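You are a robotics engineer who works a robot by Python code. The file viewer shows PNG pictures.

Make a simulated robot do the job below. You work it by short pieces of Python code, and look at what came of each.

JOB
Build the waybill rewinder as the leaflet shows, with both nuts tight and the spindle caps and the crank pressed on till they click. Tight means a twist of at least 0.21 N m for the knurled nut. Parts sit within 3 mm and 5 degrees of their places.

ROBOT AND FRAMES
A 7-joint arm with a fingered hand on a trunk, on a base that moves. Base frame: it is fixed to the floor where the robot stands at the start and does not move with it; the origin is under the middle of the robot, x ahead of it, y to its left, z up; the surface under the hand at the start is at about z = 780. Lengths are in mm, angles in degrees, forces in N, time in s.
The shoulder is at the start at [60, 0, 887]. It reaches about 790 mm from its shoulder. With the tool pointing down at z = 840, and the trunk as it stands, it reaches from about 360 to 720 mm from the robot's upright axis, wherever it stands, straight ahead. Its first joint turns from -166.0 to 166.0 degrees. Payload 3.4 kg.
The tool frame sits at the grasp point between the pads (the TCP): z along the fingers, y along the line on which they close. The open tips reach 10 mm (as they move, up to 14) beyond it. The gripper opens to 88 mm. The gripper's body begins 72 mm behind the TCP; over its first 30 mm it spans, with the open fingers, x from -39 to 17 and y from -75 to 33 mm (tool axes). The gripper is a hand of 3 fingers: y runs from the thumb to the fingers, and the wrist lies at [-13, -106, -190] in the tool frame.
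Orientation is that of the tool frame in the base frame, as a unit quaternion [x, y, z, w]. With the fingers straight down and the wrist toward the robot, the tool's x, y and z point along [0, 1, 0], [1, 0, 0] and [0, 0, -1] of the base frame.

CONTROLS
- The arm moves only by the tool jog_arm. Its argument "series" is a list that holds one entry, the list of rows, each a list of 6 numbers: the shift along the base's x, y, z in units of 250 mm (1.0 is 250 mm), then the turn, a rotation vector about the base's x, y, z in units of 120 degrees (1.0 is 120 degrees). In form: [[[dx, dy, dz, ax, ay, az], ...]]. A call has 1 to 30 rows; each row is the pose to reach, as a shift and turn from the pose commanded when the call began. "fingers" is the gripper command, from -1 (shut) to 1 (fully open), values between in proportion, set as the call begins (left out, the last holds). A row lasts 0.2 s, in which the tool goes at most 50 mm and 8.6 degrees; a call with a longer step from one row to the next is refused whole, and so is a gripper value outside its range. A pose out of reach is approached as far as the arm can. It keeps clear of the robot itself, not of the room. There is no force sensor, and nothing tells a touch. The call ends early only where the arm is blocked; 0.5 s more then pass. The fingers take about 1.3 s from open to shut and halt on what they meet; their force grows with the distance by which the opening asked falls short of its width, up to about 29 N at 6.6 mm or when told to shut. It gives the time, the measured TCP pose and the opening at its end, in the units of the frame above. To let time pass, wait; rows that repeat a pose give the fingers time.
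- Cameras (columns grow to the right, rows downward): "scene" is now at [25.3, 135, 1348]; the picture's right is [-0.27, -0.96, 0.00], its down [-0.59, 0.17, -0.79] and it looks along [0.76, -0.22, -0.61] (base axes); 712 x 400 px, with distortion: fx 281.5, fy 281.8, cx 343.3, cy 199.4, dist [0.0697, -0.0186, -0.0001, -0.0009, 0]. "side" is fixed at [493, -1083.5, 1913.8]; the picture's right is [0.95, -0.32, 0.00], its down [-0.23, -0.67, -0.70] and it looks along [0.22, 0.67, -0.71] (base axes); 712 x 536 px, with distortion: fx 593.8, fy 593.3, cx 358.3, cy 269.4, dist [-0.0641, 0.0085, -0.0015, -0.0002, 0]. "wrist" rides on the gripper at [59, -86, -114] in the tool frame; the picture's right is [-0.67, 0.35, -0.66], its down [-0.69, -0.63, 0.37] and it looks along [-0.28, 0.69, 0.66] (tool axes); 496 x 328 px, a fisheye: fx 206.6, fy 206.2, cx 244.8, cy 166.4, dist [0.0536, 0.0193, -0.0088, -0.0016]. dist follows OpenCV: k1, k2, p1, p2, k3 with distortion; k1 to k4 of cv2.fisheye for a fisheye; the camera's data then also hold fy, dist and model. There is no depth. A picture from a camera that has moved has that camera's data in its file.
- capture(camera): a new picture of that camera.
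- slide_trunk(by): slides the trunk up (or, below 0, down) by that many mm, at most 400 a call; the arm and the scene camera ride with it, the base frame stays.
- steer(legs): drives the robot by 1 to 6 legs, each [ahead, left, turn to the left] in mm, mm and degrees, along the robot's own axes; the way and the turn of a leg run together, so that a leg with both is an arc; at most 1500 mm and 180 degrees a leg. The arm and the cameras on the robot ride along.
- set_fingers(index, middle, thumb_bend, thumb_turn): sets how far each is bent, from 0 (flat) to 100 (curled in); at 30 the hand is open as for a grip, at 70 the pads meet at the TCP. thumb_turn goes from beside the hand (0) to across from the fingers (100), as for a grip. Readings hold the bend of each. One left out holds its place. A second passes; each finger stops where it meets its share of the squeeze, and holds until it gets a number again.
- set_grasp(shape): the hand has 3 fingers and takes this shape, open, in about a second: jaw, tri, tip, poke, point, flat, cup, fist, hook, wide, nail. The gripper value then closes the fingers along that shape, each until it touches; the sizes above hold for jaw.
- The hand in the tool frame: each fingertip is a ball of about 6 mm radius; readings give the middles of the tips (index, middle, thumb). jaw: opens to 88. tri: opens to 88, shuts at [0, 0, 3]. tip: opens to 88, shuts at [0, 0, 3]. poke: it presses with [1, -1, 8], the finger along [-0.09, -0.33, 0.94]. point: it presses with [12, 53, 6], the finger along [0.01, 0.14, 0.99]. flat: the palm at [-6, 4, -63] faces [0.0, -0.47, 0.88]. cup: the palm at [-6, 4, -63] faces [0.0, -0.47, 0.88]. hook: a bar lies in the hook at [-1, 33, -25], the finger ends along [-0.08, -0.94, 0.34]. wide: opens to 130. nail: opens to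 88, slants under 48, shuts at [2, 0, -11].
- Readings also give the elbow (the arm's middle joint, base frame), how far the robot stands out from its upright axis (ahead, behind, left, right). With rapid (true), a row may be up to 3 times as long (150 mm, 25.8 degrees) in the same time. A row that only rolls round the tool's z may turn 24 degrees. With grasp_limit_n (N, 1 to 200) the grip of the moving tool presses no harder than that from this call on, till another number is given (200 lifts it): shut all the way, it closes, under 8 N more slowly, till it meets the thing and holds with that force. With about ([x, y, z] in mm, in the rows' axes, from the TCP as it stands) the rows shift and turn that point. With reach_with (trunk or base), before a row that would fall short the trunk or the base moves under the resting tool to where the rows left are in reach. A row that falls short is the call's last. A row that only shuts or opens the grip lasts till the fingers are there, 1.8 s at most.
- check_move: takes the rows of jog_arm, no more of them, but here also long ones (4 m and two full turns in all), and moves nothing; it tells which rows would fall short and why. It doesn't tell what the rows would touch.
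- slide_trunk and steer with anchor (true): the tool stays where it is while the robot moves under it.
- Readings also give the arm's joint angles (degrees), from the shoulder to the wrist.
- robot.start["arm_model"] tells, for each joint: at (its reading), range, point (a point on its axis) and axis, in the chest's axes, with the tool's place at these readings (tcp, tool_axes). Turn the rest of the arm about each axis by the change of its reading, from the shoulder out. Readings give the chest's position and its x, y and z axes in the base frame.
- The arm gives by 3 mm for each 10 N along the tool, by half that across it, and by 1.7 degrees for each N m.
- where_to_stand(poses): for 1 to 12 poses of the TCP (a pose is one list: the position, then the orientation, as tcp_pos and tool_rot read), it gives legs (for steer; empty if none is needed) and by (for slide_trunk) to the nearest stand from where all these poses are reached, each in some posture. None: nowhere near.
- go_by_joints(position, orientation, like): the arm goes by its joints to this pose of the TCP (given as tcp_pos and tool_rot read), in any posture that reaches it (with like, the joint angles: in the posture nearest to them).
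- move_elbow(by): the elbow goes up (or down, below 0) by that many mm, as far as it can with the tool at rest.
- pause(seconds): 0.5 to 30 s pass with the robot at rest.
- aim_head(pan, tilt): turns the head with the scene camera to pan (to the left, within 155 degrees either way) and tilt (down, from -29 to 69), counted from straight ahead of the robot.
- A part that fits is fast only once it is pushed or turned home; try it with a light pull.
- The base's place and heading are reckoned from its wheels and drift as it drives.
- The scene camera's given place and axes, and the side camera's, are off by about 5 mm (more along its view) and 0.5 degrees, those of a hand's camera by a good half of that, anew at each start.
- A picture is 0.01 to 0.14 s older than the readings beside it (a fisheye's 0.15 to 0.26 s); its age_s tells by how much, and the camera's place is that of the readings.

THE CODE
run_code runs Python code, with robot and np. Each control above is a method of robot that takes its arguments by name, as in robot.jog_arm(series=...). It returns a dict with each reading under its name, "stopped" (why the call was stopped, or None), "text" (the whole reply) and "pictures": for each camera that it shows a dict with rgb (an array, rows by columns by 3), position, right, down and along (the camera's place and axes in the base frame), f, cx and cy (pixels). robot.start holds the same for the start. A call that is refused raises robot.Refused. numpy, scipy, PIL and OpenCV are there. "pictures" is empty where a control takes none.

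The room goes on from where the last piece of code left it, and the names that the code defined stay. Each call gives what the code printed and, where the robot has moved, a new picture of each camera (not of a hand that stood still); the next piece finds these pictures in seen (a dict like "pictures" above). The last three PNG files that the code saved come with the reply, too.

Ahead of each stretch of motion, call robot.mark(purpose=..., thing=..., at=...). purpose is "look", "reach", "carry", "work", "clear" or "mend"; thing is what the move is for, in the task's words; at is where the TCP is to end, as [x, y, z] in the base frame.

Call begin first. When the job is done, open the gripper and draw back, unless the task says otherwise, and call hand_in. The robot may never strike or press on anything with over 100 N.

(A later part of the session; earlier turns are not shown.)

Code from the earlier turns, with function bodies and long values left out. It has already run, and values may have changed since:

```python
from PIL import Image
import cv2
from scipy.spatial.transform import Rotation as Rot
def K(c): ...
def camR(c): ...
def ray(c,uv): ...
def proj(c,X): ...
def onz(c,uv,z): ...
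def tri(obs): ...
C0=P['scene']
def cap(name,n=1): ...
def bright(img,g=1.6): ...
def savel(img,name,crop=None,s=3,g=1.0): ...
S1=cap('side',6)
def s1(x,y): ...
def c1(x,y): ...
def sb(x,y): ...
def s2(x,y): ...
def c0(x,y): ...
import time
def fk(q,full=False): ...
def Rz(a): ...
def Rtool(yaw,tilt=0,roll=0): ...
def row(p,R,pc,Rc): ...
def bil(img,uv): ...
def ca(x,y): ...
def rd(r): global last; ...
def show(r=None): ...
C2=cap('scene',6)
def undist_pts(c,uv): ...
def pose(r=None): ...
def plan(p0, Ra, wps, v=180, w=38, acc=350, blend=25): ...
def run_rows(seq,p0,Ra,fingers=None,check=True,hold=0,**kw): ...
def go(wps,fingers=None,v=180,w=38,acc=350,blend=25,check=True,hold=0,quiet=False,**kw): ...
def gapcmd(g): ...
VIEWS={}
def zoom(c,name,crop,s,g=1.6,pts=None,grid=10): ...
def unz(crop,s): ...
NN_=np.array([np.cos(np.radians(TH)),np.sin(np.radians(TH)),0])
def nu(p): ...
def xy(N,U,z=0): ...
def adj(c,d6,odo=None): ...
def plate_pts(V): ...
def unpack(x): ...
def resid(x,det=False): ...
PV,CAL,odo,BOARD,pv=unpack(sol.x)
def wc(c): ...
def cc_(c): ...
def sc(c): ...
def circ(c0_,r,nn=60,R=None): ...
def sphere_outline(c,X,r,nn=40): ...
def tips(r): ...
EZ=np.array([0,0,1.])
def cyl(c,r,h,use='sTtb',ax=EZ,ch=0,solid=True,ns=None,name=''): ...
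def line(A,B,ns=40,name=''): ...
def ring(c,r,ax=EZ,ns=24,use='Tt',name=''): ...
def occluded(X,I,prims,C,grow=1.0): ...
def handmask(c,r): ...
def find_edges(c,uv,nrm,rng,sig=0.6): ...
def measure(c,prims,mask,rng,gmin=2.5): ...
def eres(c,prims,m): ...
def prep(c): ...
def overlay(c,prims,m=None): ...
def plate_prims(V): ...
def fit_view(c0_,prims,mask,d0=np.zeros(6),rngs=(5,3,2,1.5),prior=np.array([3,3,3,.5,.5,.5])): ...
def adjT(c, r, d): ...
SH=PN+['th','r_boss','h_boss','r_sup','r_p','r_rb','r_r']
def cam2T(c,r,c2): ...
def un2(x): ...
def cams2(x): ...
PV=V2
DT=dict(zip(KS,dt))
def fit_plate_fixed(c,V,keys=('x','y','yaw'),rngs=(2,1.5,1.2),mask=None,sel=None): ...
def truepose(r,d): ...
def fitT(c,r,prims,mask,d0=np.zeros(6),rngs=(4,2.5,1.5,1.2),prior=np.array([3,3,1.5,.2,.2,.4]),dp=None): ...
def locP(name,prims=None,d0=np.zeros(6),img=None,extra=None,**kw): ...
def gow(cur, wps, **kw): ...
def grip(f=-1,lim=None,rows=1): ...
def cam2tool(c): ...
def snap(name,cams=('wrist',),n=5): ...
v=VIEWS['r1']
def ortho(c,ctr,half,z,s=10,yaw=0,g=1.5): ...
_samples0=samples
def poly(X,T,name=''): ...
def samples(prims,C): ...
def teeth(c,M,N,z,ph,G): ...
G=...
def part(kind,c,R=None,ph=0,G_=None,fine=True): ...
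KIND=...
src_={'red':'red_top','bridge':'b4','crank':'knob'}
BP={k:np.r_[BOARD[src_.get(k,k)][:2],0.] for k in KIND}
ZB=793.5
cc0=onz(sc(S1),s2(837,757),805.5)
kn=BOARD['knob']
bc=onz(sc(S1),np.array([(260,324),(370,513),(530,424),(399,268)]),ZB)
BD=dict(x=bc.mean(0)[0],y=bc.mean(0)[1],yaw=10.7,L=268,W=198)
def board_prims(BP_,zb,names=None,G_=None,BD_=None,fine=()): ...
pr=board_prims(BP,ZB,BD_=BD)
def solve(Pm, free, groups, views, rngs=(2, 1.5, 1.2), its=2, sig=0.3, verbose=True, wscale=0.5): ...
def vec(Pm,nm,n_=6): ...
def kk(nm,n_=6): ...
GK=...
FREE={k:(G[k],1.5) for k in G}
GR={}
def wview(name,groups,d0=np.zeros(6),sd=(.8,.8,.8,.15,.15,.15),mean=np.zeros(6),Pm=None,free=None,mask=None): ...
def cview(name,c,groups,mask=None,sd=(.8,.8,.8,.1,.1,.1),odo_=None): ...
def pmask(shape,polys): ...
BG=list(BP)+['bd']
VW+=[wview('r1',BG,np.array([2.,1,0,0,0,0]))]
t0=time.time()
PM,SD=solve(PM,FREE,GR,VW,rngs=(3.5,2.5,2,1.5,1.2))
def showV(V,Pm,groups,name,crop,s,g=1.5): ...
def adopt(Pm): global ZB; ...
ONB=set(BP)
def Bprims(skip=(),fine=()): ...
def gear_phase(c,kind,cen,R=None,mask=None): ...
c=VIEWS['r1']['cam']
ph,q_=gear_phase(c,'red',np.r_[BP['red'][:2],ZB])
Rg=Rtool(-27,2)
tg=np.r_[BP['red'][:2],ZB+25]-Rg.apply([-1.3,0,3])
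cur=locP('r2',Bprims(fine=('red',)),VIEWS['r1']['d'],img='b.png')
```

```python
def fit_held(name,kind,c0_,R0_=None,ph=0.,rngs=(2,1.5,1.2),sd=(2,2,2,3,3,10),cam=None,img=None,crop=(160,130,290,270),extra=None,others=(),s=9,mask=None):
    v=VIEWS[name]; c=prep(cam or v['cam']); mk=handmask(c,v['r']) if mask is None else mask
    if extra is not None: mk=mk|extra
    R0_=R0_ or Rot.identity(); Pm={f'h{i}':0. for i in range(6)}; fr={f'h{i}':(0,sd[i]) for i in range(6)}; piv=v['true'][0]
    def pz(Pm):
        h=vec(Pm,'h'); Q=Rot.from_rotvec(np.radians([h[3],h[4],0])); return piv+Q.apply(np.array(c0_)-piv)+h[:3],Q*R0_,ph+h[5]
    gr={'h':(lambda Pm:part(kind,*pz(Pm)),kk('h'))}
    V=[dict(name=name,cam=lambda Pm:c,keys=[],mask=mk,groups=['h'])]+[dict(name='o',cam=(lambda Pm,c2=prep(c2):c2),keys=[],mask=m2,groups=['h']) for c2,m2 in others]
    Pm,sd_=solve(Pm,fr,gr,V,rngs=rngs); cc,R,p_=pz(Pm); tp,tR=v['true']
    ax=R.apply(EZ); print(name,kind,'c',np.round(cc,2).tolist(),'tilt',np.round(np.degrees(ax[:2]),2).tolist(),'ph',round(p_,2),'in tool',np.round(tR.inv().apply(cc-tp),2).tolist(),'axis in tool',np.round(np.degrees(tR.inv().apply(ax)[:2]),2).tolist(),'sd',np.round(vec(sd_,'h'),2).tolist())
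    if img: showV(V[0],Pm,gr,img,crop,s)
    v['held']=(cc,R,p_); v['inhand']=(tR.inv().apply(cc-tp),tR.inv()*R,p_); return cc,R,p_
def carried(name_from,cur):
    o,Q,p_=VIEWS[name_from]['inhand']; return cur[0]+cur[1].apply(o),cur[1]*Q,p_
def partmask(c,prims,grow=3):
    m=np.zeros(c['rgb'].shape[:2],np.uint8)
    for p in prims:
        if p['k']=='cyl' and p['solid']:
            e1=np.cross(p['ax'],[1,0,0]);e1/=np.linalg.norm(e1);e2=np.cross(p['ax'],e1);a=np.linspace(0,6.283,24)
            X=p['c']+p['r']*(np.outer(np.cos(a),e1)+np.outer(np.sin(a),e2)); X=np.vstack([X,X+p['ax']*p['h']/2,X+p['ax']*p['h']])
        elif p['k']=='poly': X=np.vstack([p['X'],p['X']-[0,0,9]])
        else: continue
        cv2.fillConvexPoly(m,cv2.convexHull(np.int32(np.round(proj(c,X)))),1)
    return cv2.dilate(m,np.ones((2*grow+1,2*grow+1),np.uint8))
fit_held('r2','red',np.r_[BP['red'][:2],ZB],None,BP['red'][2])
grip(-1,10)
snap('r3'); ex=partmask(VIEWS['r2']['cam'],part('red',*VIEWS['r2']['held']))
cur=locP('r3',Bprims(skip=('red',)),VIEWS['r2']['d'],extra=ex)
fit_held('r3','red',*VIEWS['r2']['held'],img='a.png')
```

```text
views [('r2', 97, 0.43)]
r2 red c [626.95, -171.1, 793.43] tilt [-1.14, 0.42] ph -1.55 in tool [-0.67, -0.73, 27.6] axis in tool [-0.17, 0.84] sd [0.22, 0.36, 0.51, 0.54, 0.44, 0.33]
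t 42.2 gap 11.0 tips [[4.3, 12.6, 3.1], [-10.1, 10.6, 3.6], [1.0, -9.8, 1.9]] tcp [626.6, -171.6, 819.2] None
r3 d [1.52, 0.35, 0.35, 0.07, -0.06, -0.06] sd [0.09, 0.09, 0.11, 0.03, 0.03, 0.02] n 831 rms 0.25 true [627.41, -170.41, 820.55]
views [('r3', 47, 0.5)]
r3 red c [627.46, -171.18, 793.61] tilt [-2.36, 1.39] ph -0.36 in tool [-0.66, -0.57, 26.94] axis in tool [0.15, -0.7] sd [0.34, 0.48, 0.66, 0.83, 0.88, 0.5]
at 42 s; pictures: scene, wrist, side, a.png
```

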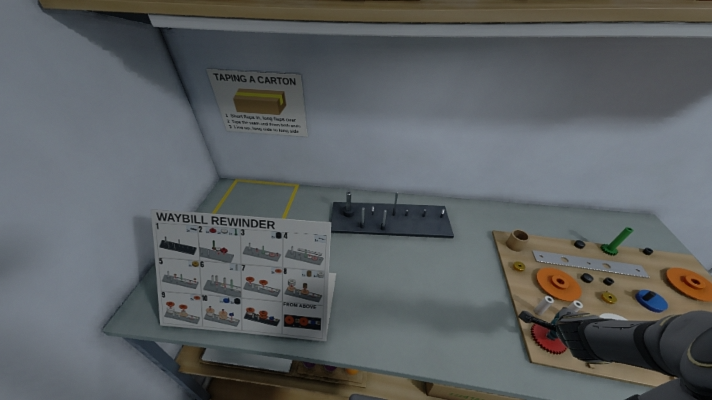

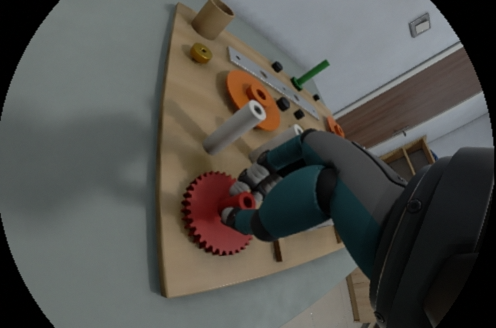

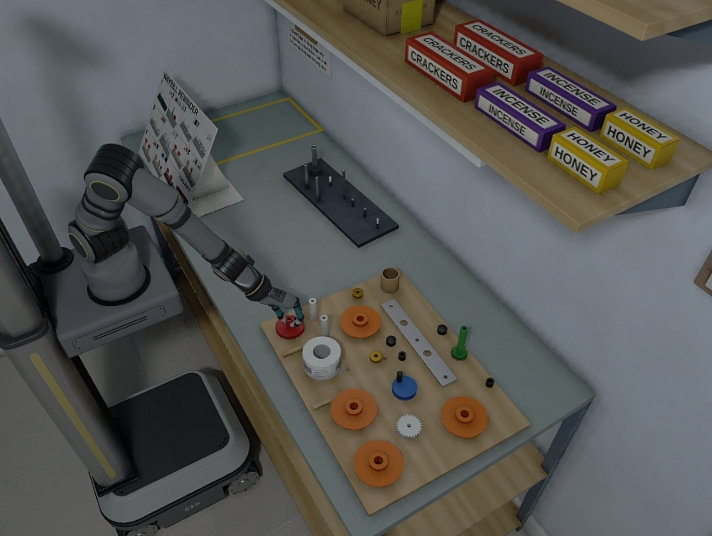

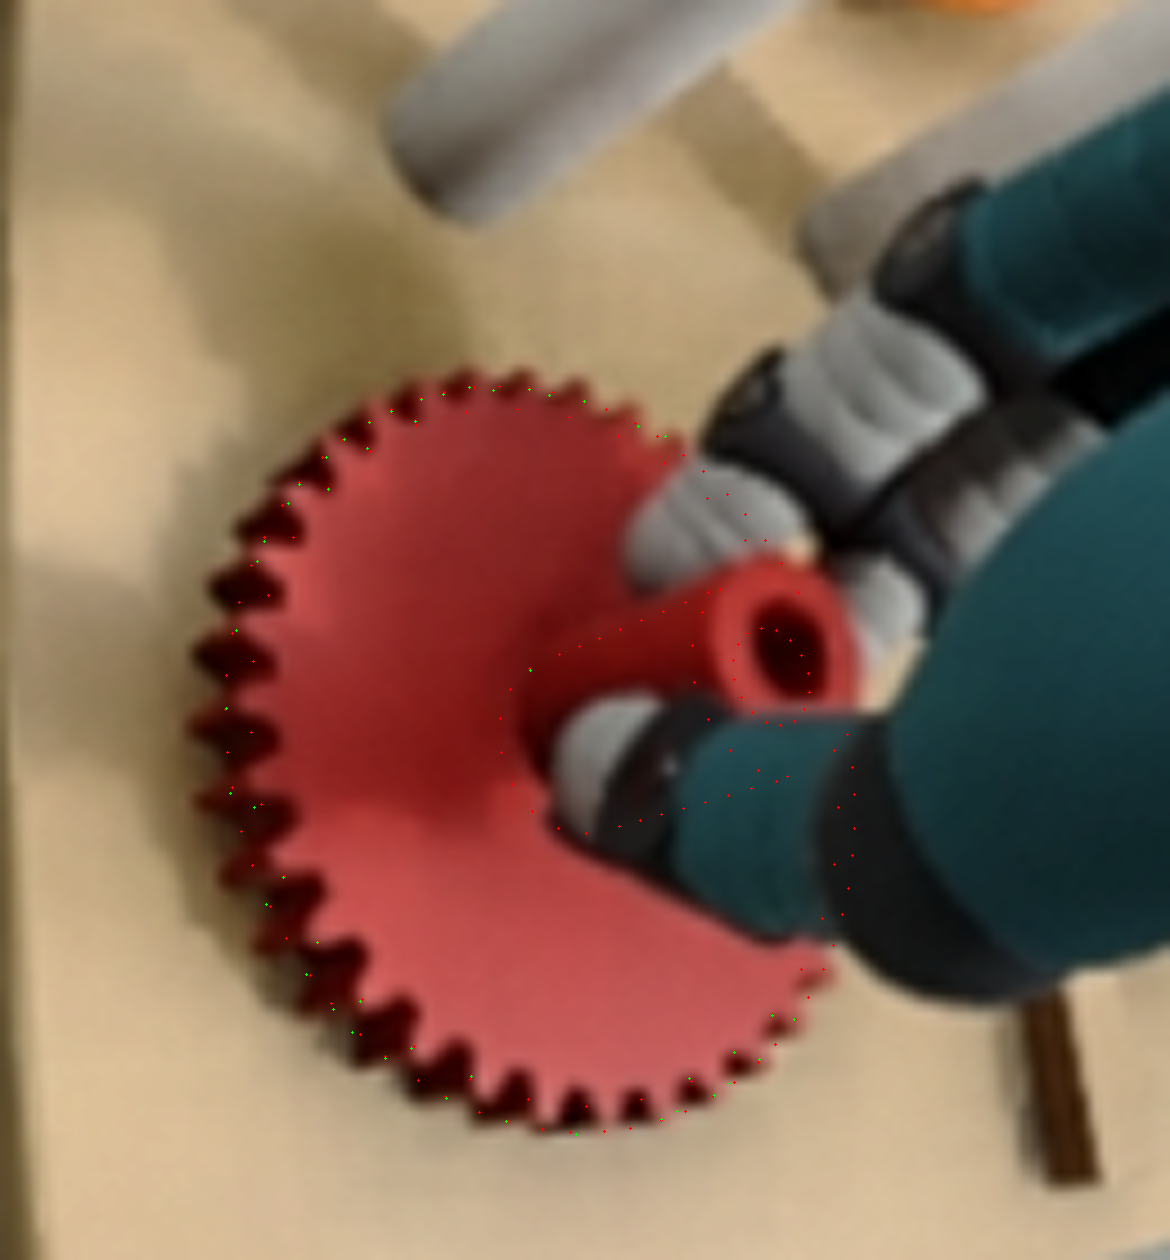

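```python
def layers(kind,g=None):
    g=g or G  # (z0,z1,r_out or ('t',N), r_in)
    return {'red':[(0,g['g_h'],('t',34),g['bore']),(g['g_h'],g['red_h'],g['red_r'],g['bore'])],
     'white':[(0,g['wh_h'],('t',26),g['bore'])],'green':[(0,g['g_h'],('t',18),g['bore']),(g['g_h'],g['gr_h'],g['gr_r'],g['bore'])],
     'sp':[(0,g['sp_h'],g['sp_r'],g['bore'])],'cap':[(0,g['cap_h']-.6,g['cap_r'],0)],'nut':[(0,g['nut_h0'],g.get('nut_r0',7),0),(g['nut_h0'],g['nut_h'],g['nut_r'],3.5)],
     'rol':[(0,g['rol_h'],g['rol_r'],g['bore'])],'fl':[(0,g['fl_h0'],g['fl_r'],g['fl_b']),(g['fl_h0'],g['fl_h1'],g['fl_R'],g['fl_b']),(g['fl_h1'],g['fl_h'],g['fl_r'],g['fl_b'])],
     'roll':[(0,g['roll_h'],g['roll_R'],g['roll_r'])],'core':[(0,g['core_h'],g['core_R'],g['core_r'])],'crank':[(0,g['cr_h'],g['cr_R'],0)]}[kind]
def tooth_r(th,N,g):
    s=np.abs((th*N/(2*np.pi)+.5)%1-.5)*2*np.pi   # arc length from the tooth's middle at the pitch circle
    return np.clip(N+(g['tw']-s)/g.get('slope',.36),N-g['ded'],N+g.get('add',2.0))
def render(dirs,C,kind,cen,R,ph,g=None):
    g=g or G; M=R.as_matrix(); o=((C-cen)@M).astype(np.float32); d=dirs@M.astype(np.float32)
    sx=d[:,0]/np.minimum(d[:,2],-1e-3); sy=d[:,1]/np.minimum(d[:,2],-1e-3); lab=np.zeros(len(d),np.int8); Ls=layers(kind,g)
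    for li,(z0,z1,ro,ri) in reversed(list(enumerate(Ls))):
        i=np.nonzero(lab==0)[0]; x1=o[0]+sx[i]*(z1-o[2]); y1=o[1]+sy[i]*(z1-o[2]); dx=sx[i]*(z0-z1); dy=sy[i]*(z0-z1)
        r1=np.hypot(x1,y1); t_=np.clip(-(x1*dx+y1*dy)/(dx*dx+dy*dy+1e-9),0,1); rmin=np.hypot(x1+t_*dx,y1+t_*dy); l=np.zeros(len(i),np.int8)
        if isinstance(ro,tuple):
            N=ro[1]; k=np.nonzero((rmin<N+3)&(r1>N-3))[0]; top=r1<=N-3; side=np.zeros(len(i),bool)
            for j,f_ in enumerate(np.linspace(0,1,12)):
                x=x1[k]+f_*dx[k];y=y1[k]+f_*dy[k]; ins=np.hypot(x,y)<tooth_r(np.arctan2(y,x)-np.radians(ph),N,g)
                (top if j==0 else side)[k[ins]]=True; k=k[~ins]
        else: top=r1<ro; side=rmin<ro
        l[side]=2 if li==0 else 4; l[top]=1 if li==0 else 5
        if ri>0: l[r1<ri]=3; l[(r1<ri)&(np.hypot(x1+dx,y1+dy)<ri)]=0
        lab[i]=l
    return lab
class PhotoView:
    def __init__(s,c,roi,bad=None,ss=3,blur=.75,loc=3.5,w=1.):
        x0,y0,x1,y1=roi; s.roi=roi;s.c=c;s.ss=ss;s.blur=blur;s.loc=loc;s.sh=(y1-y0,x1-x0);s.w=w
        gx,gy=np.meshgrid(x0-.5+(np.arange((x1-x0)*ss)+.5)/ss,y0-.5+(np.arange((y1-y0)*ss)+.5)/ss)
        rs=np.random.RandomState(0); gx=gx+rs.uniform(-.5,.5,gx.shape)/ss; gy=gy+rs.uniform(-.5,.5,gx.shape)/ss
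        s.dirs=ray(c,np.c_[gx.ravel(),gy.ravel()]).astype(np.float32); s.I=c['rgb'][y0:y1,x0:x1].astype(np.float32)
        s.ok=np.ones(s.sh,np.float32) if bad is None else (bad[y0:y1,x0:x1]==0).astype(np.float32)
    def cover(s,kind,cen,R,ph,g=None):
        lab=render(s.dirs,s.c['position'],kind,cen,R,ph,g).reshape(s.sh[0]*s.ss,-1)
        return np.stack([cv2.resize(cv2.GaussianBlur((lab==k).astype(np.float32),(0,0),s.blur*s.ss*.92),s.sh[::-1],interpolation=cv2.INTER_AREA) for k in range(6)],-1)
    def res(s,kind,cen,R,ph,g=None,full=False):
        a=s.cover(kind,cen,R,ph,g); aw=a*s.ok[...,None]; Gs=lambda x:cv2.GaussianBlur(x,(0,0),s.loc)
        A=Gs((aw[...,:,None]*a[...,None,:]).reshape(*s.sh,36)).reshape(*s.sh,6,6); b=Gs((aw[...,:,None]*s.I[...,None,:]).reshape(*s.sh,18)).reshape(*s.sh,6,3)
        w2=aw**2; mean=(w2[...,None]*s.I[...,None,:]).sum((0,1))/(w2.sum((0,1))[:,None]+1e-3); lam=.004
        col=np.linalg.solve(A+lam*np.eye(6,dtype=np.float32),b+lam*mean); pred=(a[...,None]*col).sum(2); e=(s.I-pred)*s.ok[...,None]
        return (e,pred,a) if full else e
def photo_fit(pvs,kind,cen,R,ph,piv,sd=(3,3,3,4,4,10),its=8,gk=(),sc_=10.,verbose=False,h0=None):
    cen=np.array(cen,float); sd=np.r_[sd,[1.]*len(gk)]; h=np.zeros(len(sd)); st=np.r_[.15,.15,.15,.3,.3,.3,[.15]*len(gk)]
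    if h0 is not None: h[:6]=h0
    def pz(h):
        Q=Rot.from_rotvec(np.radians([h[3],h[4],0])); return piv+Q.apply(cen-piv)+h[:3],Q*R,ph+h[5],{**G,**{k:G[k]+x for k,x in zip(gk,h[6:])}}
    F=lambda h:np.concatenate([p.res(kind,*pz(h)).reshape(-1,3) for p in pvs]); wv=np.concatenate([np.full(p.sh[0]*p.sh[1],p.w) for p in pvs]); kq=.01
    cost=lambda e,h:kq*(wv*sc_**2*np.log1p((e**2).sum(1)/sc_**2)).sum()/4+((h/sd)**2).sum()
    e=F(h); c0=cost(e,h); act=[i for i in range(len(h)) if sd[i]>.02]
    for it in range(its):
        J=np.stack([(F(h+st[i]*np.eye(len(h))[i])-F(h-st[i]*np.eye(len(h))[i])).ravel()/(2*st[i]) for i in act],1); W=np.repeat(kq/4*wv/(1+(e**2).sum(1)/sc_**2),3)
        Hm=J.T@(J*W[:,None])+np.diag(1/sd[act]**2); dx=np.zeros(len(h)); dx[act]=-np.linalg.solve(Hm,J.T@(W*e.ravel())+h[act]/sd[act]**2)
        best=None
        for f_ in(1,2,4,.4):
            e2=F(h+f_*dx);c2=cost(e2,h+f_*dx)
            if c2<(c0 if best is None else best[0]): best=(c2,h+f_*dx,e2)
            elif best is not None: break
        if best is None: break
        done=np.abs(best[1]-h).max()<.03; c0,h,e=best
        if verbose: print(it,round(c0,1),np.round(h,2).tolist())
        if done: break
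    s_=np.zeros(len(h)); s_[act]=np.sqrt(np.diag(np.linalg.inv(Hm)))
    return pz(h),c0,s_,h
def show_photo(p,kind,pz,name,s=7,g=1.6):
    e,pred,a=p.res(kind,*pz,full=True); up=lambda x:cv2.resize(np.clip(x*g,0,255).astype(np.uint8),None,fx=s,fy=s,interpolation=cv2.INTER_CUBIC)
    lab=render(p.dirs,p.c['position'],kind,*pz).reshape(p.sh[0]*p.ss,-1); au=cv2.resize(a,None,fx=s,fy=s,interpolation=cv2.INTER_CUBIC).argmax(2)
    A=up(p.I); ed=(au!=np.roll(au,1,0))|(au!=np.roll(au,1,1)); A[ed]=(0,255,255)
    Image.fromarray(np.hstack([A,up(pred*p.ok[...,None])])).save(name)
def huemask(c,kind):
    hsv=cv2.cvtColor(c['rgb'],cv2.COLOR_RGB2HSV).astype(int); h,s,v_=hsv[...,0]*2,hsv[...,1],hsv[...,2]
    return {'red':((h>345)|(h<14))&(s>110),'green':(h>95)&(h<150)&(s>110),'fl':(h>8)&(h<32)&(s>150),'nut':(h>30)&(h<60)&(s>160),'crank':(h>205)&(h<240)&(s>130)}.get(kind,np.zeros(h.shape,bool))
def badmask(name,kind):
    v=VIEWS[name]; m=handmask(wc(v['wrist']),v['r']); hm=cv2.erode(huemask(v['wrist'],kind).astype(np.uint8),np.ones((3,3),np.uint8)); return m&(1-hm)
def roi_of(c,kind,cen,R,ph=0,pad=7):
    m=partmask(c,part(kind,cen,R,ph),0); ys,xs=np.nonzero(m); Hh,Ww=m.shape; return (max(xs.min()-pad,0),max(ys.min()-pad,0),min(xs.max()+pad,Ww),min(ys.max()+pad,Hh))
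G.update(slope=.36,add=2.0)
I3=Rot.identity(); cen=np.r_[BP['red'][:2],ZB]; t0=time.time()
pvs=[PhotoView(VIEWS[k]['cam'],roi_of(VIEWS[k]['cam'],'red',cen,I3),badmask(k,'red')) for k in('r1','r2')]
pz,c0_,s_,h=photo_fit(pvs,'red',cen,I3,-2,cen,sd=(2,2,0.01,0.01,0.01,5),gk=('g_h','red_h','red_r','bore','tw','ded','add'),verbose=True)
print({k:round(pz[3][k],2) for k in('g_h','red_h','red_r','bore','tw','ded','add')},np.round(s_,2).tolist(),time.time()-t0)
show_photo(pvs[1],'red',pz,'a.png')
```

```text
0 1162.5 [-0.04, -0.03, 0.0, 0.0, 0.0, -0.14, 0.39, -0.42, 0.15, 0.52, -0.05, -0.46, -0.46]
1 1141.9 [-0.12, -0.01, 0.0, 0.0, 0.0, -0.21, 0.47, -0.26, 0.18, 0.33, -0.04, -0.34, -0.64]
2 1139.6 [-0.13, -0.01, 0.0, 0.0, 0.0, -0.23, 0.49, -0.28, 0.14, 0.42, -0.04, -0.35, -0.65]
3 1137.8 [-0.12, -0.01, 0.0, 0.0, 0.0, -0.22, 0.5, -0.28, 0.16, 0.38, -0.03, -0.35, -0.66]
{'g_h': np.float64(10.22), 'red_h': np.float64(36.17), 'red_r': np.float64(8.18), 'bore': np.float64(4.34), 'tw': np.float64(1.37), 'ded': np.float64(1.85), 'add': np.float64(1.34)} [0.03, 0.04, 0.0, 0.0, 0.0, 0.04, 0.07, 0.09, 0.06, 0.05, 0.03, 0.05, 0.04] 15.839625358581543
at 42 s; pictures: a.png
```

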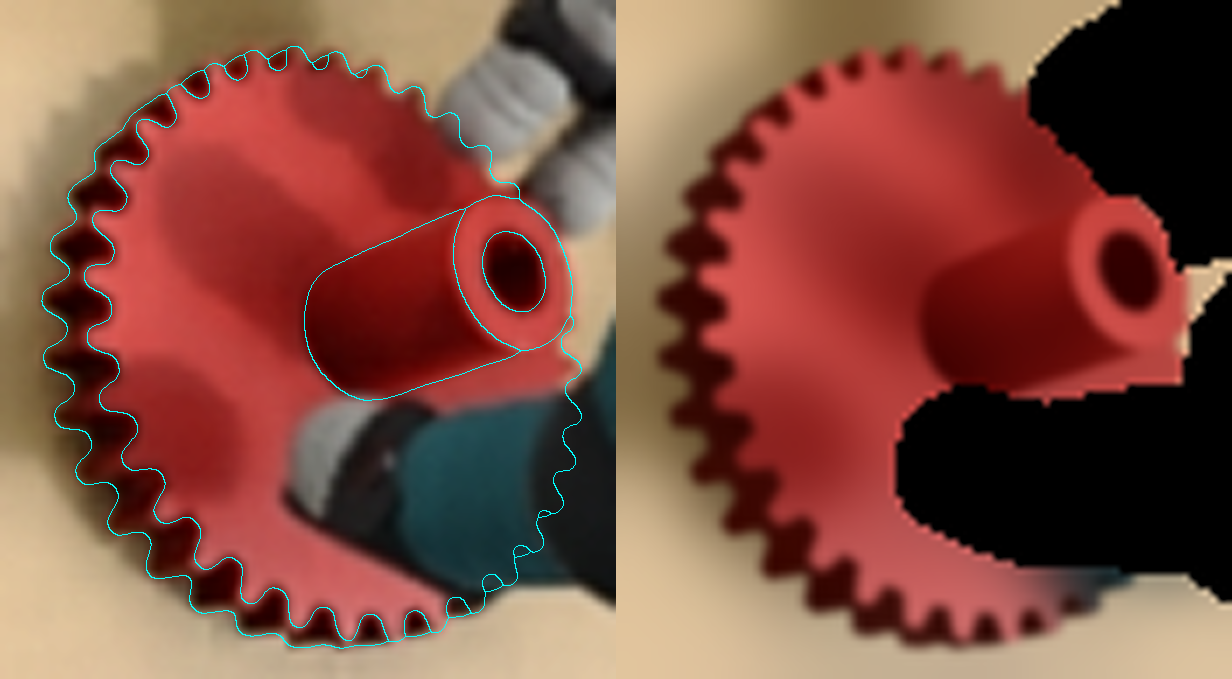

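```python
G.update({k:float(pz[3][k]) for k in('g_h','red_h','red_r','bore','tw','ded','add')}); G['wh_h']=10.; BP['red']=np.r_[pz[0][:2],pz[2]]
def held(name,kind,cen,R=None,ph=0.,starts=(np.zeros(6),),sd=(3,3,3,5,5,10),img='h.png',bad=None,others=(),pad=8,s=7,g=1.6,**kw):
    v=VIEWS[name]; c=v['cam']; R=R or I3; tp,tR=v['true']; b=badmask(name,kind) if bad is None else bad
    pvs=[PhotoView(c,roi_of(c,kind,cen,R,ph,pad),b)]+list(others)
    if kind not in('red','white','green'): sd=list(sd[:5])+[.01]
    rs=[photo_fit(pvs,kind,cen,R,ph,tp,sd=sd,h0=h0,its=(3 if len(starts)>1 else 10),**kw) for h0 in starts]; b_=min(rs,key=lambda r:r[1])
    if len(starts)>1: print('costs',[round(r[1]) for r in rs]); b_=photo_fit(pvs,kind,cen,R,ph,tp,sd=sd,h0=b_[3][:6],its=10,**kw)
    cc,R2,p_,_=b_[0]; ax=R2.apply(EZ)
    print(name,kind,'cost',round(b_[1]),'c',np.round(cc,2).tolist(),'lean',np.round(np.degrees(ax[:2]),2).tolist(),'ph',round(p_,2),'| in tool',np.round(tR.inv().apply(cc-tp),2).tolist(),'axis',np.round(np.degrees(tR.inv().apply(ax)[:2]),2).tolist(),'sd',np.round(b_[2],2).tolist())
    if img: show_photo(pvs[0],kind,b_[0],img,s,g)
    v['held']=(cc,R2,p_); v['inhand']=(tR.inv().apply(cc-tp),tR.inv()*R2,p_); return cc,R2,p_
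t0=time.time()
held('r3','red',np.r_[BP['red'][:2],ZB],None,BP['red'][2],starts=[np.array([1.5,-1,.5,0,0,a]) for a in(-4,-1.3,1.3,4)],img='a.png'); print(time.time()-t0)
```

```text
costs [582, 622, 654, 583]
r3 red cost 580 c [629.02, -172.82, 793.11] lean [-0.14, -0.14] ph -6.86 | in tool [-1.41, 1.56, 27.51] axis [-0.19, 1.98] sd [0.05, 0.06, 0.07, 0.13, 0.12, 0.07]
18.360392808914185
at 42 s; pictures: a.png
```

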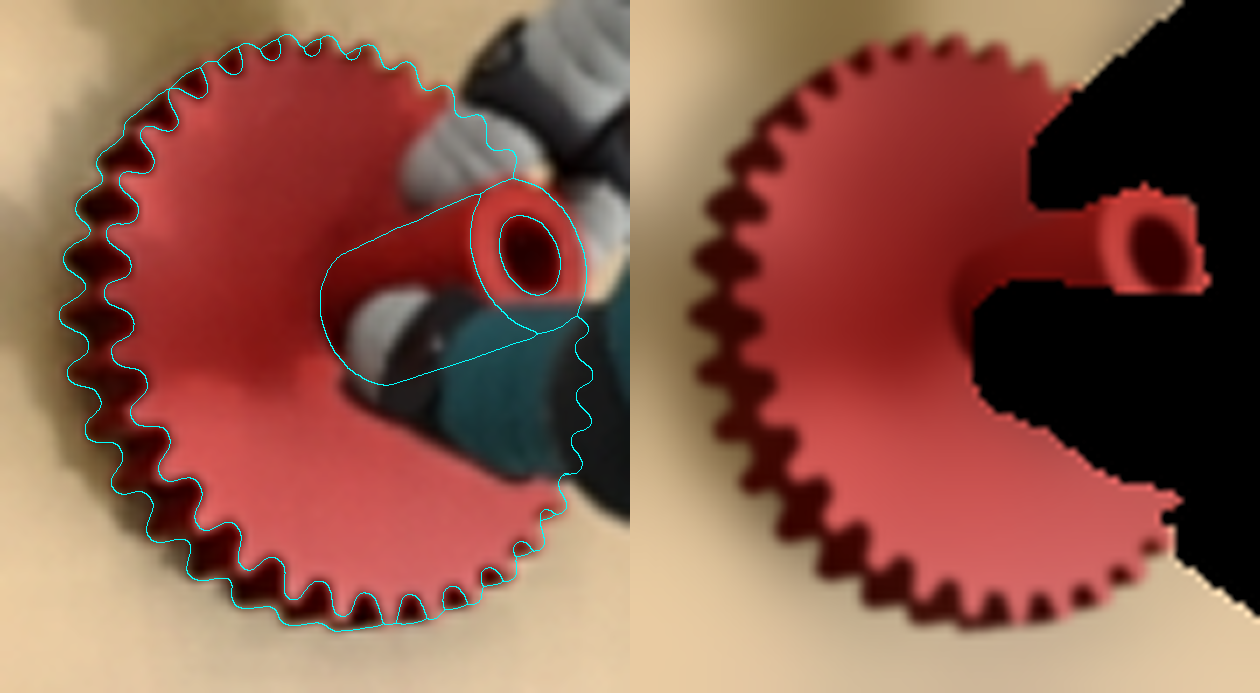

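```python
ONB.discard('red'); D=plate_pts(PV)
robot.mark(purpose='carry',thing='red gear',at=list(D['re_b']+[0,0,28]))
gow(cur,[(cur[0]+[0,0,70],None),(xy(700,-170,915),Rtool(-5,2)),(xy(895,-50,885),Rtool(12,2))],blend=45,v=220)
r=rd(robot.steer(legs=[[14,0,1.0]])); show()
v=snap('r4',('wrist','side','scene'))
def heldmask(name,kind,frm):
    v=VIEWS[name]; c=wc(v['wrist']); return partmask(c,part(kind,*carried(frm,pose(v['r']))),5)
cur=locP('r4',None,VIEWS['r3']['d'],extra=heldmask('r4','red','r3'),img='a.png',rngs=(6,4,2.5,1.5,1.2))
held('r4','red',*carried('r3',cur),img='b.png')
zoom(v['side'],'c.png',(180,340,290,510),6,2.6)
```

```text
rows 14 t 46.2 tcp [882.7, 148.8, 884.2] moved-asked [-0.6  2.   0.6] gap 9.5 q [-8.4, 54.2, -17.5, 63.2, 28.7, 26.5, -19.2]
t 47.1 tcp [893.6, 162.5, 885.3] rot [0.618, 0.786, 0.014, 0.014] gap 9.5 bend [66.0, 66.0, 67.0, 100.0] 
  q [-8.4, 54.2, -17.5, 63.2, 28.6, 26.5, -19.2] base [218.2, 4.4, 12.9] chest [215.3, 7.1, 1046.6] stopped None
r4 d [2.53, 0.98, -1.62, 0.06, -0.02, -0.01] sd [0.11, 0.11, 0.12, 0.05, 0.06, 0.04] n 289 rms 0.12 true [895.66, 163.17, 883.49]
r4 red cost 455 c [898.46, 162.11, 855.83] lean [-0.72, -1.16] ph -6.86 | in tool [-1.55, 1.34, 27.74] axis [-1.23, 1.36] sd [0.09, 0.06, 0.11, 0.16, 0.19, 0.09]
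at 47 s; pictures: scene, wrist, side, a.png, b.png, c.png
```

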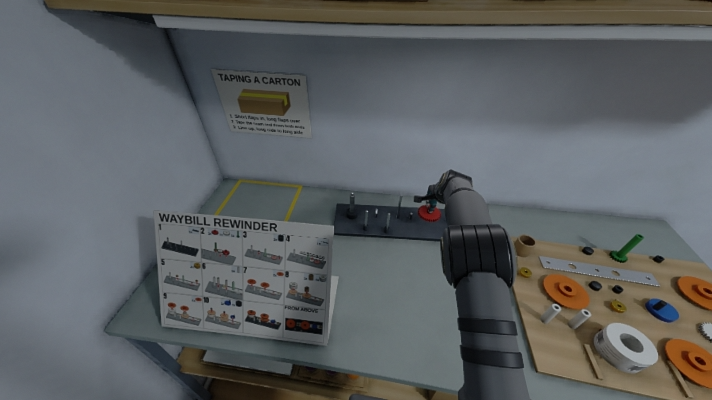

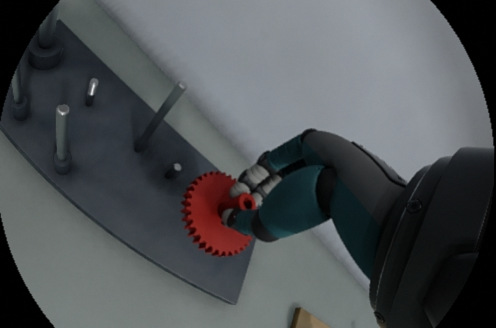

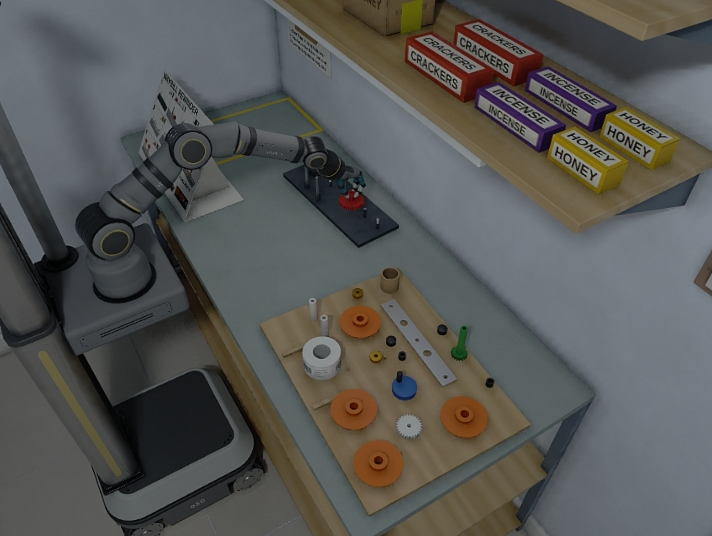

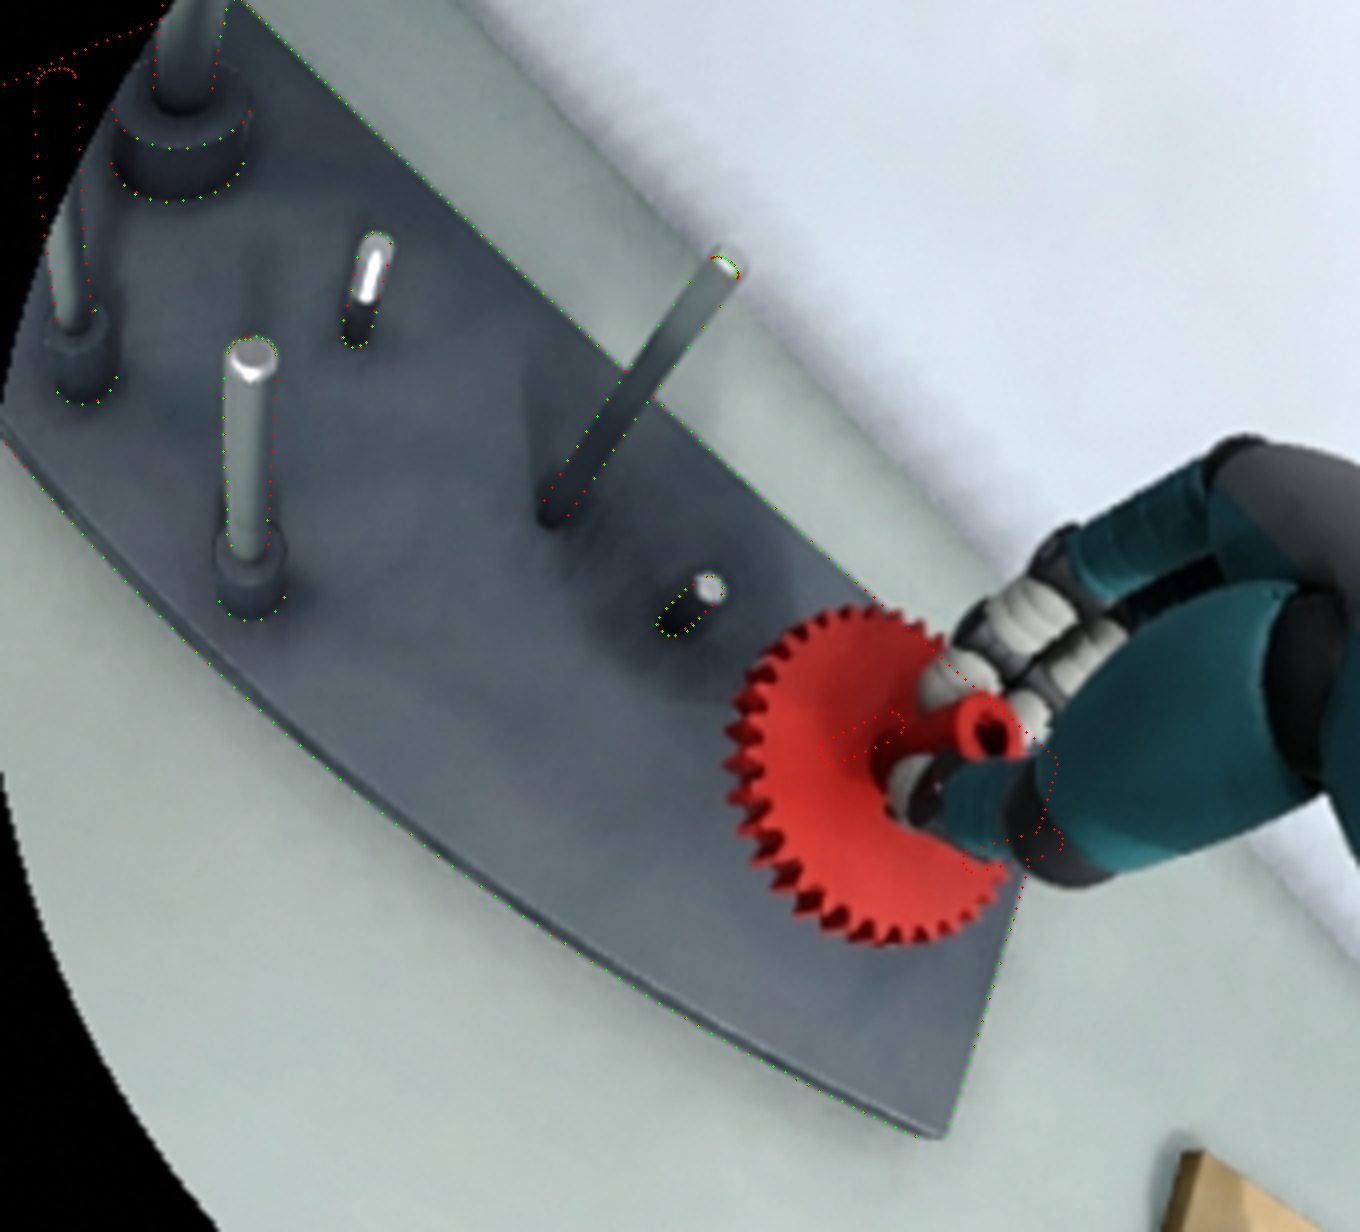

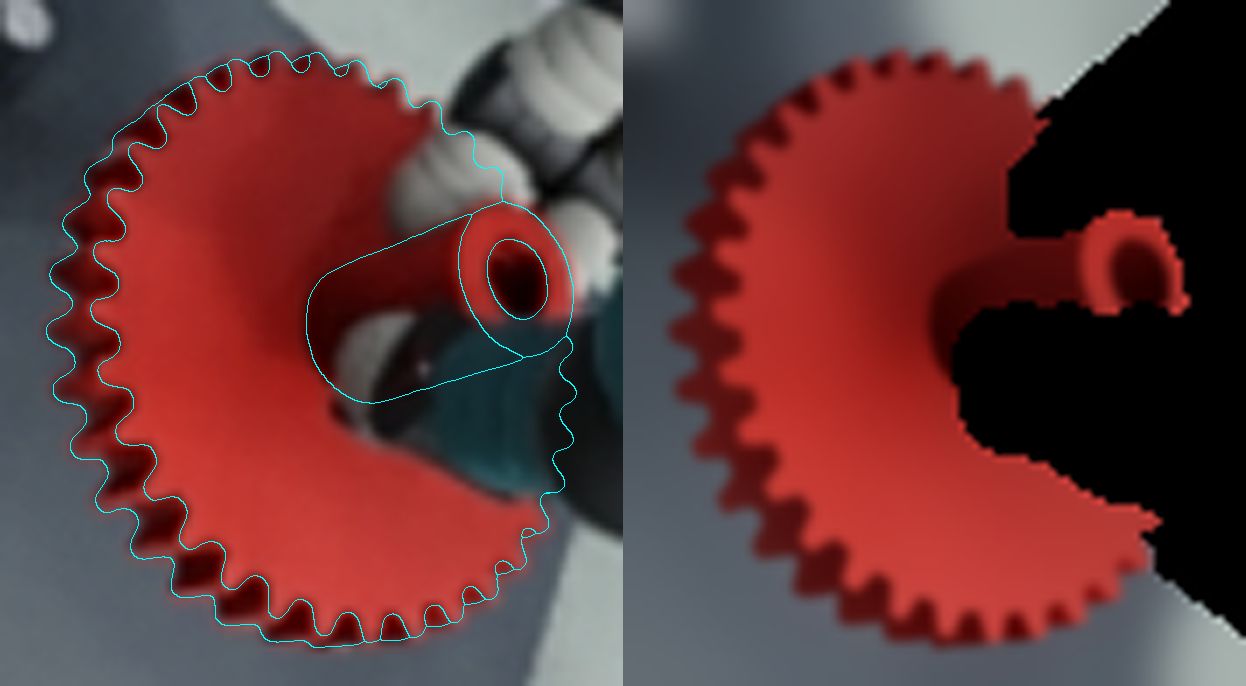

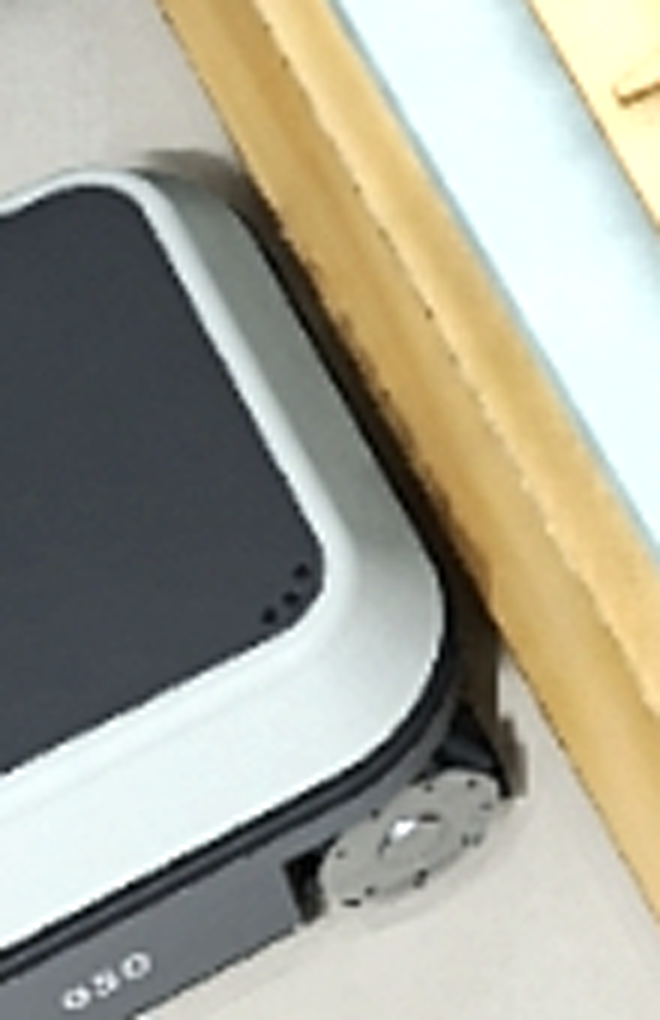

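```python
YUV=np.array([[.299,.587,.114],[-.147,-.289,.436],[.615,-.515,-.1]],np.float32)*np.array([[1.7],[.6],[.6]],np.float32)
_res0=PhotoView.res
def _res(s,kind,cen,R,ph,g=None,full=False):
    if full: return _res0(s,kind,cen,R,ph,g,True)
    return _res0(s,kind,cen,R,ph,g)@YUV.T
PhotoView.res=_res
def level_rot(R):
    ax=R.apply(EZ); w=np.cross(ax,EZ); s_=np.linalg.norm(w); return Rot.from_rotvec(w/(s_+1e-12)*np.arcsin(min(s_,1)))
def tool_for(name,pt,level=1.0,dyaw=0.):
    v=VIEWS[name]; tp,tR=v['true']; cc,R,_=v['held']; Q=Rz(dyaw)*Rot.from_rotvec(level_rot(R).as_rotvec()*level)
    return np.array(pt)-Q.apply(cc-tp),Q*tR
def look(name,kind,frm,prims=None,img='h.png',pimg=None,rngs=(4,2.5,1.5,1.2),cams=('wrist',),**kw):
    snap(name,cams); v=VIEWS[name]; d0=VIEWS[frm]['d']
    c=adjT(wc(v['wrist']),v['r'],d0); ex=partmask(c,part(kind,*carried(frm,truepose(v['r'],d0))),5)
    cur=locP(name,prims,d0,extra=ex,img=pimg,rngs=rngs); held(name,kind,*carried(frm,cur),img=img,**kw); return cur
held('r4','red',*VIEWS['r4']['held'],img=None)
tg=tool_for('r4',D['re_t']+[0,0,4])
gow(cur,[(tg[0]+[0,0,8]-6*NN_,tg[1]),(tg[0],tg[1],25)],v=90)
cur=look('r5','red','r4')
print('tool err',cur[0]-tg[0],np.round(np.degrees((cur[1]*tg[1].inv()).as_rotvec()),2).tolist(),'bore-pin',np.round(VIEWS['r5']['held'][0]-D['re_t'],2).tolist())
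```

```text
r4 red cost 392 c [898.48, 162.14, 855.81] lean [-0.72, -1.26] ph -6.81 | in tool [-1.53, 1.37, 27.77] axis [-1.33, 1.34] sd [0.1, 0.07, 0.12, 0.18, 0.21, 0.11]
rows 6 t 48.7 tcp [932.4, 160.7, 859.8] moved-asked [-0.2  0.1 -0.4] gap 9.5 q [-5.0, 70.7, -20.4, 37.6, 26.9, 35.8, -13.2]
r5 d [-0.28, 0.39, 0.33, 0.1, 0.06, 0.07] sd [0.12, 0.11, 0.11, 0.05, 0.08, 0.04] n 215 rms 0.13 true [932.21, 160.51, 860.85]
r5 red cost 361 c [934.66, 158.87, 832.97] lean [0.32, -0.15] ph -6.88 | in tool [-1.45, 1.28, 27.97] axis [-1.7, 1.75] sd [0.11, 0.07, 0.13, 0.16, 0.19, 0.1]
tool err [-2.5 -0.8  2.5] [-0.11, -0.16, 0.05] bore-pin [-2.5, -0.81, 6.29]
at 49 s; pictures: scene, wrist, side, h.png
```

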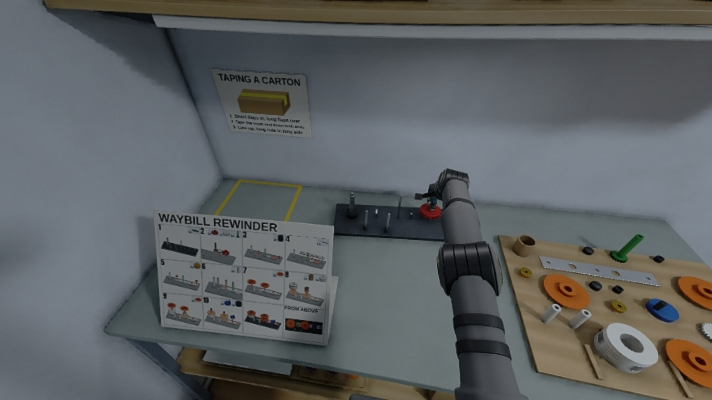

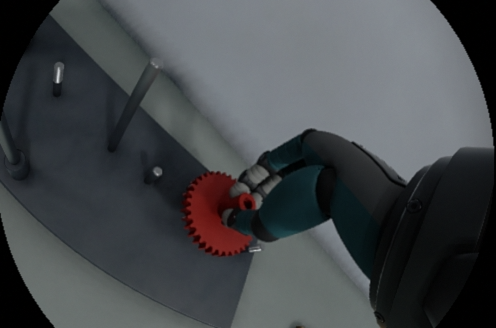

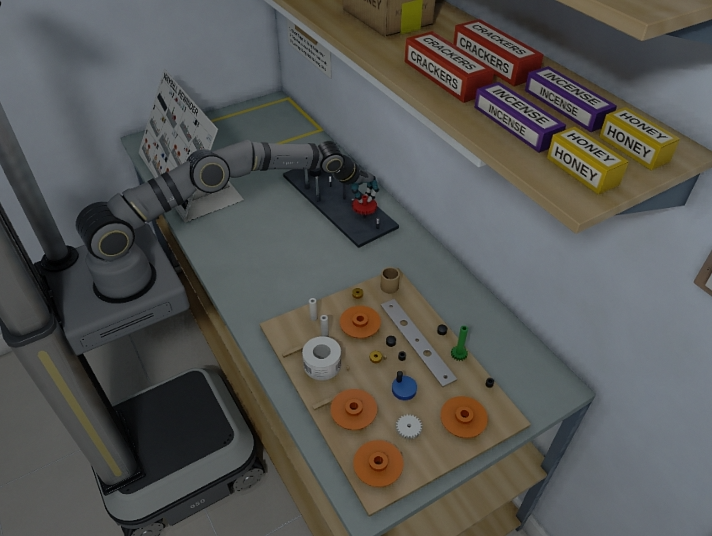

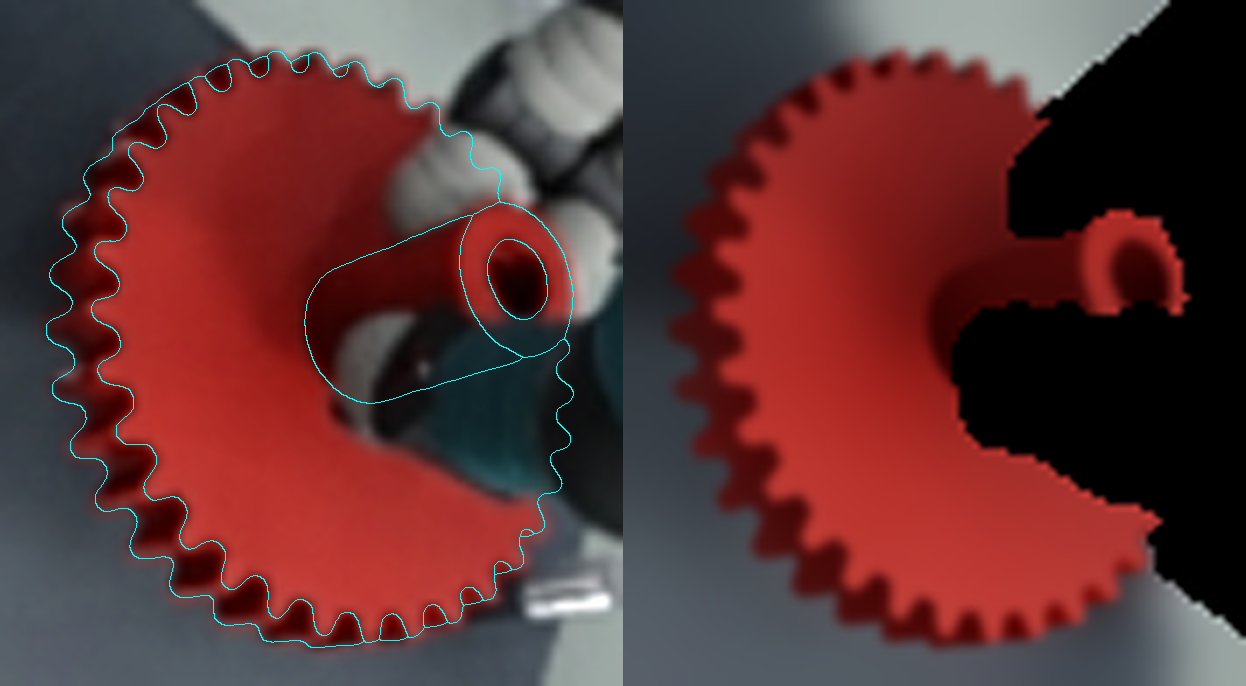

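```python
x=robot.capture(camera='wrist'); print(x['text'],x['taken'],x['pictures']['wrist']['age_s'])
cur=look('r5b','red','r5',img=None)
print(VIEWS['r5']['r']['tcp_pos'],VIEWS['r5b']['r']['tcp_pos'],last['tcp_pos'],last['t'])
print('bore-pin',np.round(VIEWS['r5b']['held'][0]-D['re_t'],2).tolist())
for k in('p1','p2','p3','p4','p5','p6','p7','p8','p9'):
    v=VIEWS[k]; d=DT[k] if k in DT else v['d']; c=adjT(v['wrist'],v['r'],d); print(k,'true',cam2tool(c)[0],'camreading',cam2tool(v['wrist'])[0],'reading',v['r']['tcp_pos'])
```

```text
taken  0.181
r5b d [-0.26, 0.39, 0.34, 0.11, 0.08, 0.08] sd [0.12, 0.11, 0.11, 0.05, 0.08, 0.04] n 214 rms 0.13 true [932.23, 160.51, 860.86]
r5b red cost 347 c [934.68, 158.87, 832.98] lean [0.34, -0.15] ph -6.88 | in tool [-1.45, 1.28, 27.97] axis [-1.7, 1.75] sd [0.11, 0.07, 0.14, 0.17, 0.2, 0.11]
[932.5 160.1 860.5] [932.5 160.1 860.5] [932.4, 160.7, 859.8] 48.7
bore-pin [-2.49, -0.81, 6.3]
p1 true [ 735.9  237.3 1030.7] camreading [ 736.9  237.  1030. ] reading [736.7, 238.5, 1030.1]
p2 true [849.7 221.6 946.3] camreading [851.4 222.  945.9] reading [850.6, 221.3, 946.7]
p3 true [909.  261.6 920.4] camreading [909.1 260.6 923. ] reading [909.9, 261.4, 920.4]
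p4 true [906.1 259.1 858.9] camreading [906.1 258.7 858.9] reading [907.3, 259.4, 858.2]
p5 true [906.9 260.4 859.2] camreading [905.5 261.8 858.4] reading [905.4, 260.9, 858.9]
p6 true [899.9 259.9 856.4] camreading [899.1 259.3 855.7] reading [899.0, 259.0, 856.3]
p7 true [916.9 218.1 862.2] camreading [916.8 217.3 862.2] reading [917.6, 217.1, 862.9]
p8 true [917.3 216.3 811.2] camreading [917.4 215.4 811.5] reading [917.8, 217.7, 810.5]
p9 true [917.2 214.6 811.7] camreading [917.9 213.8 812.2] reading [917.5, 214.4, 811.5]
at 49 s; pictures: none, as the robot has not moved
```

```python
_snap0=snap
def snap(name,cams=('wrist',),n=4):
    time.sleep(1.2); return _snap0(name,cams,n)
tg=tool_for('r5b',D['re_t']+[0,0,1.5],level=0)
gow(cur,[tg],v=12)
cur=look('r6','red','r5b',img=None)
print('tool err',np.round(cur[0]-tg[0],2).tolist(),'bore-pin',np.round(VIEWS['r6']['held'][0]-D['re_t'],2).tolist())
```

```text
rows 3 t 49.8 tcp [934.9, 162.2, 853.5] moved-asked [ 0.   0.7 -1.5] gap 9.5 q [-4.8, 72.3, -20.5, 35.6, 26.8, 36.1, -12.6]
r6 d [1.54, 0.31, -0.1, 0.11, 0.06, 0.14] sd [0.11, 0.11, 0.11, 0.06, 0.08, 0.05] n 200 rms 0.14 true [935.76, 161.3, 855.12]
r6 red cost 377 c [938.19, 159.67, 827.23] lean [0.38, -0.14] ph -6.88 | in tool [-1.45, 1.28, 27.97] axis [-1.7, 1.75] sd [0.11, 0.06, 0.13, 0.16, 0.19, 0.1]
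tool err [1.04, -0.01, -0.95] bore-pin [1.02, -0.01, 0.55]
at 50 s; pictures: scene, wrist, side
```

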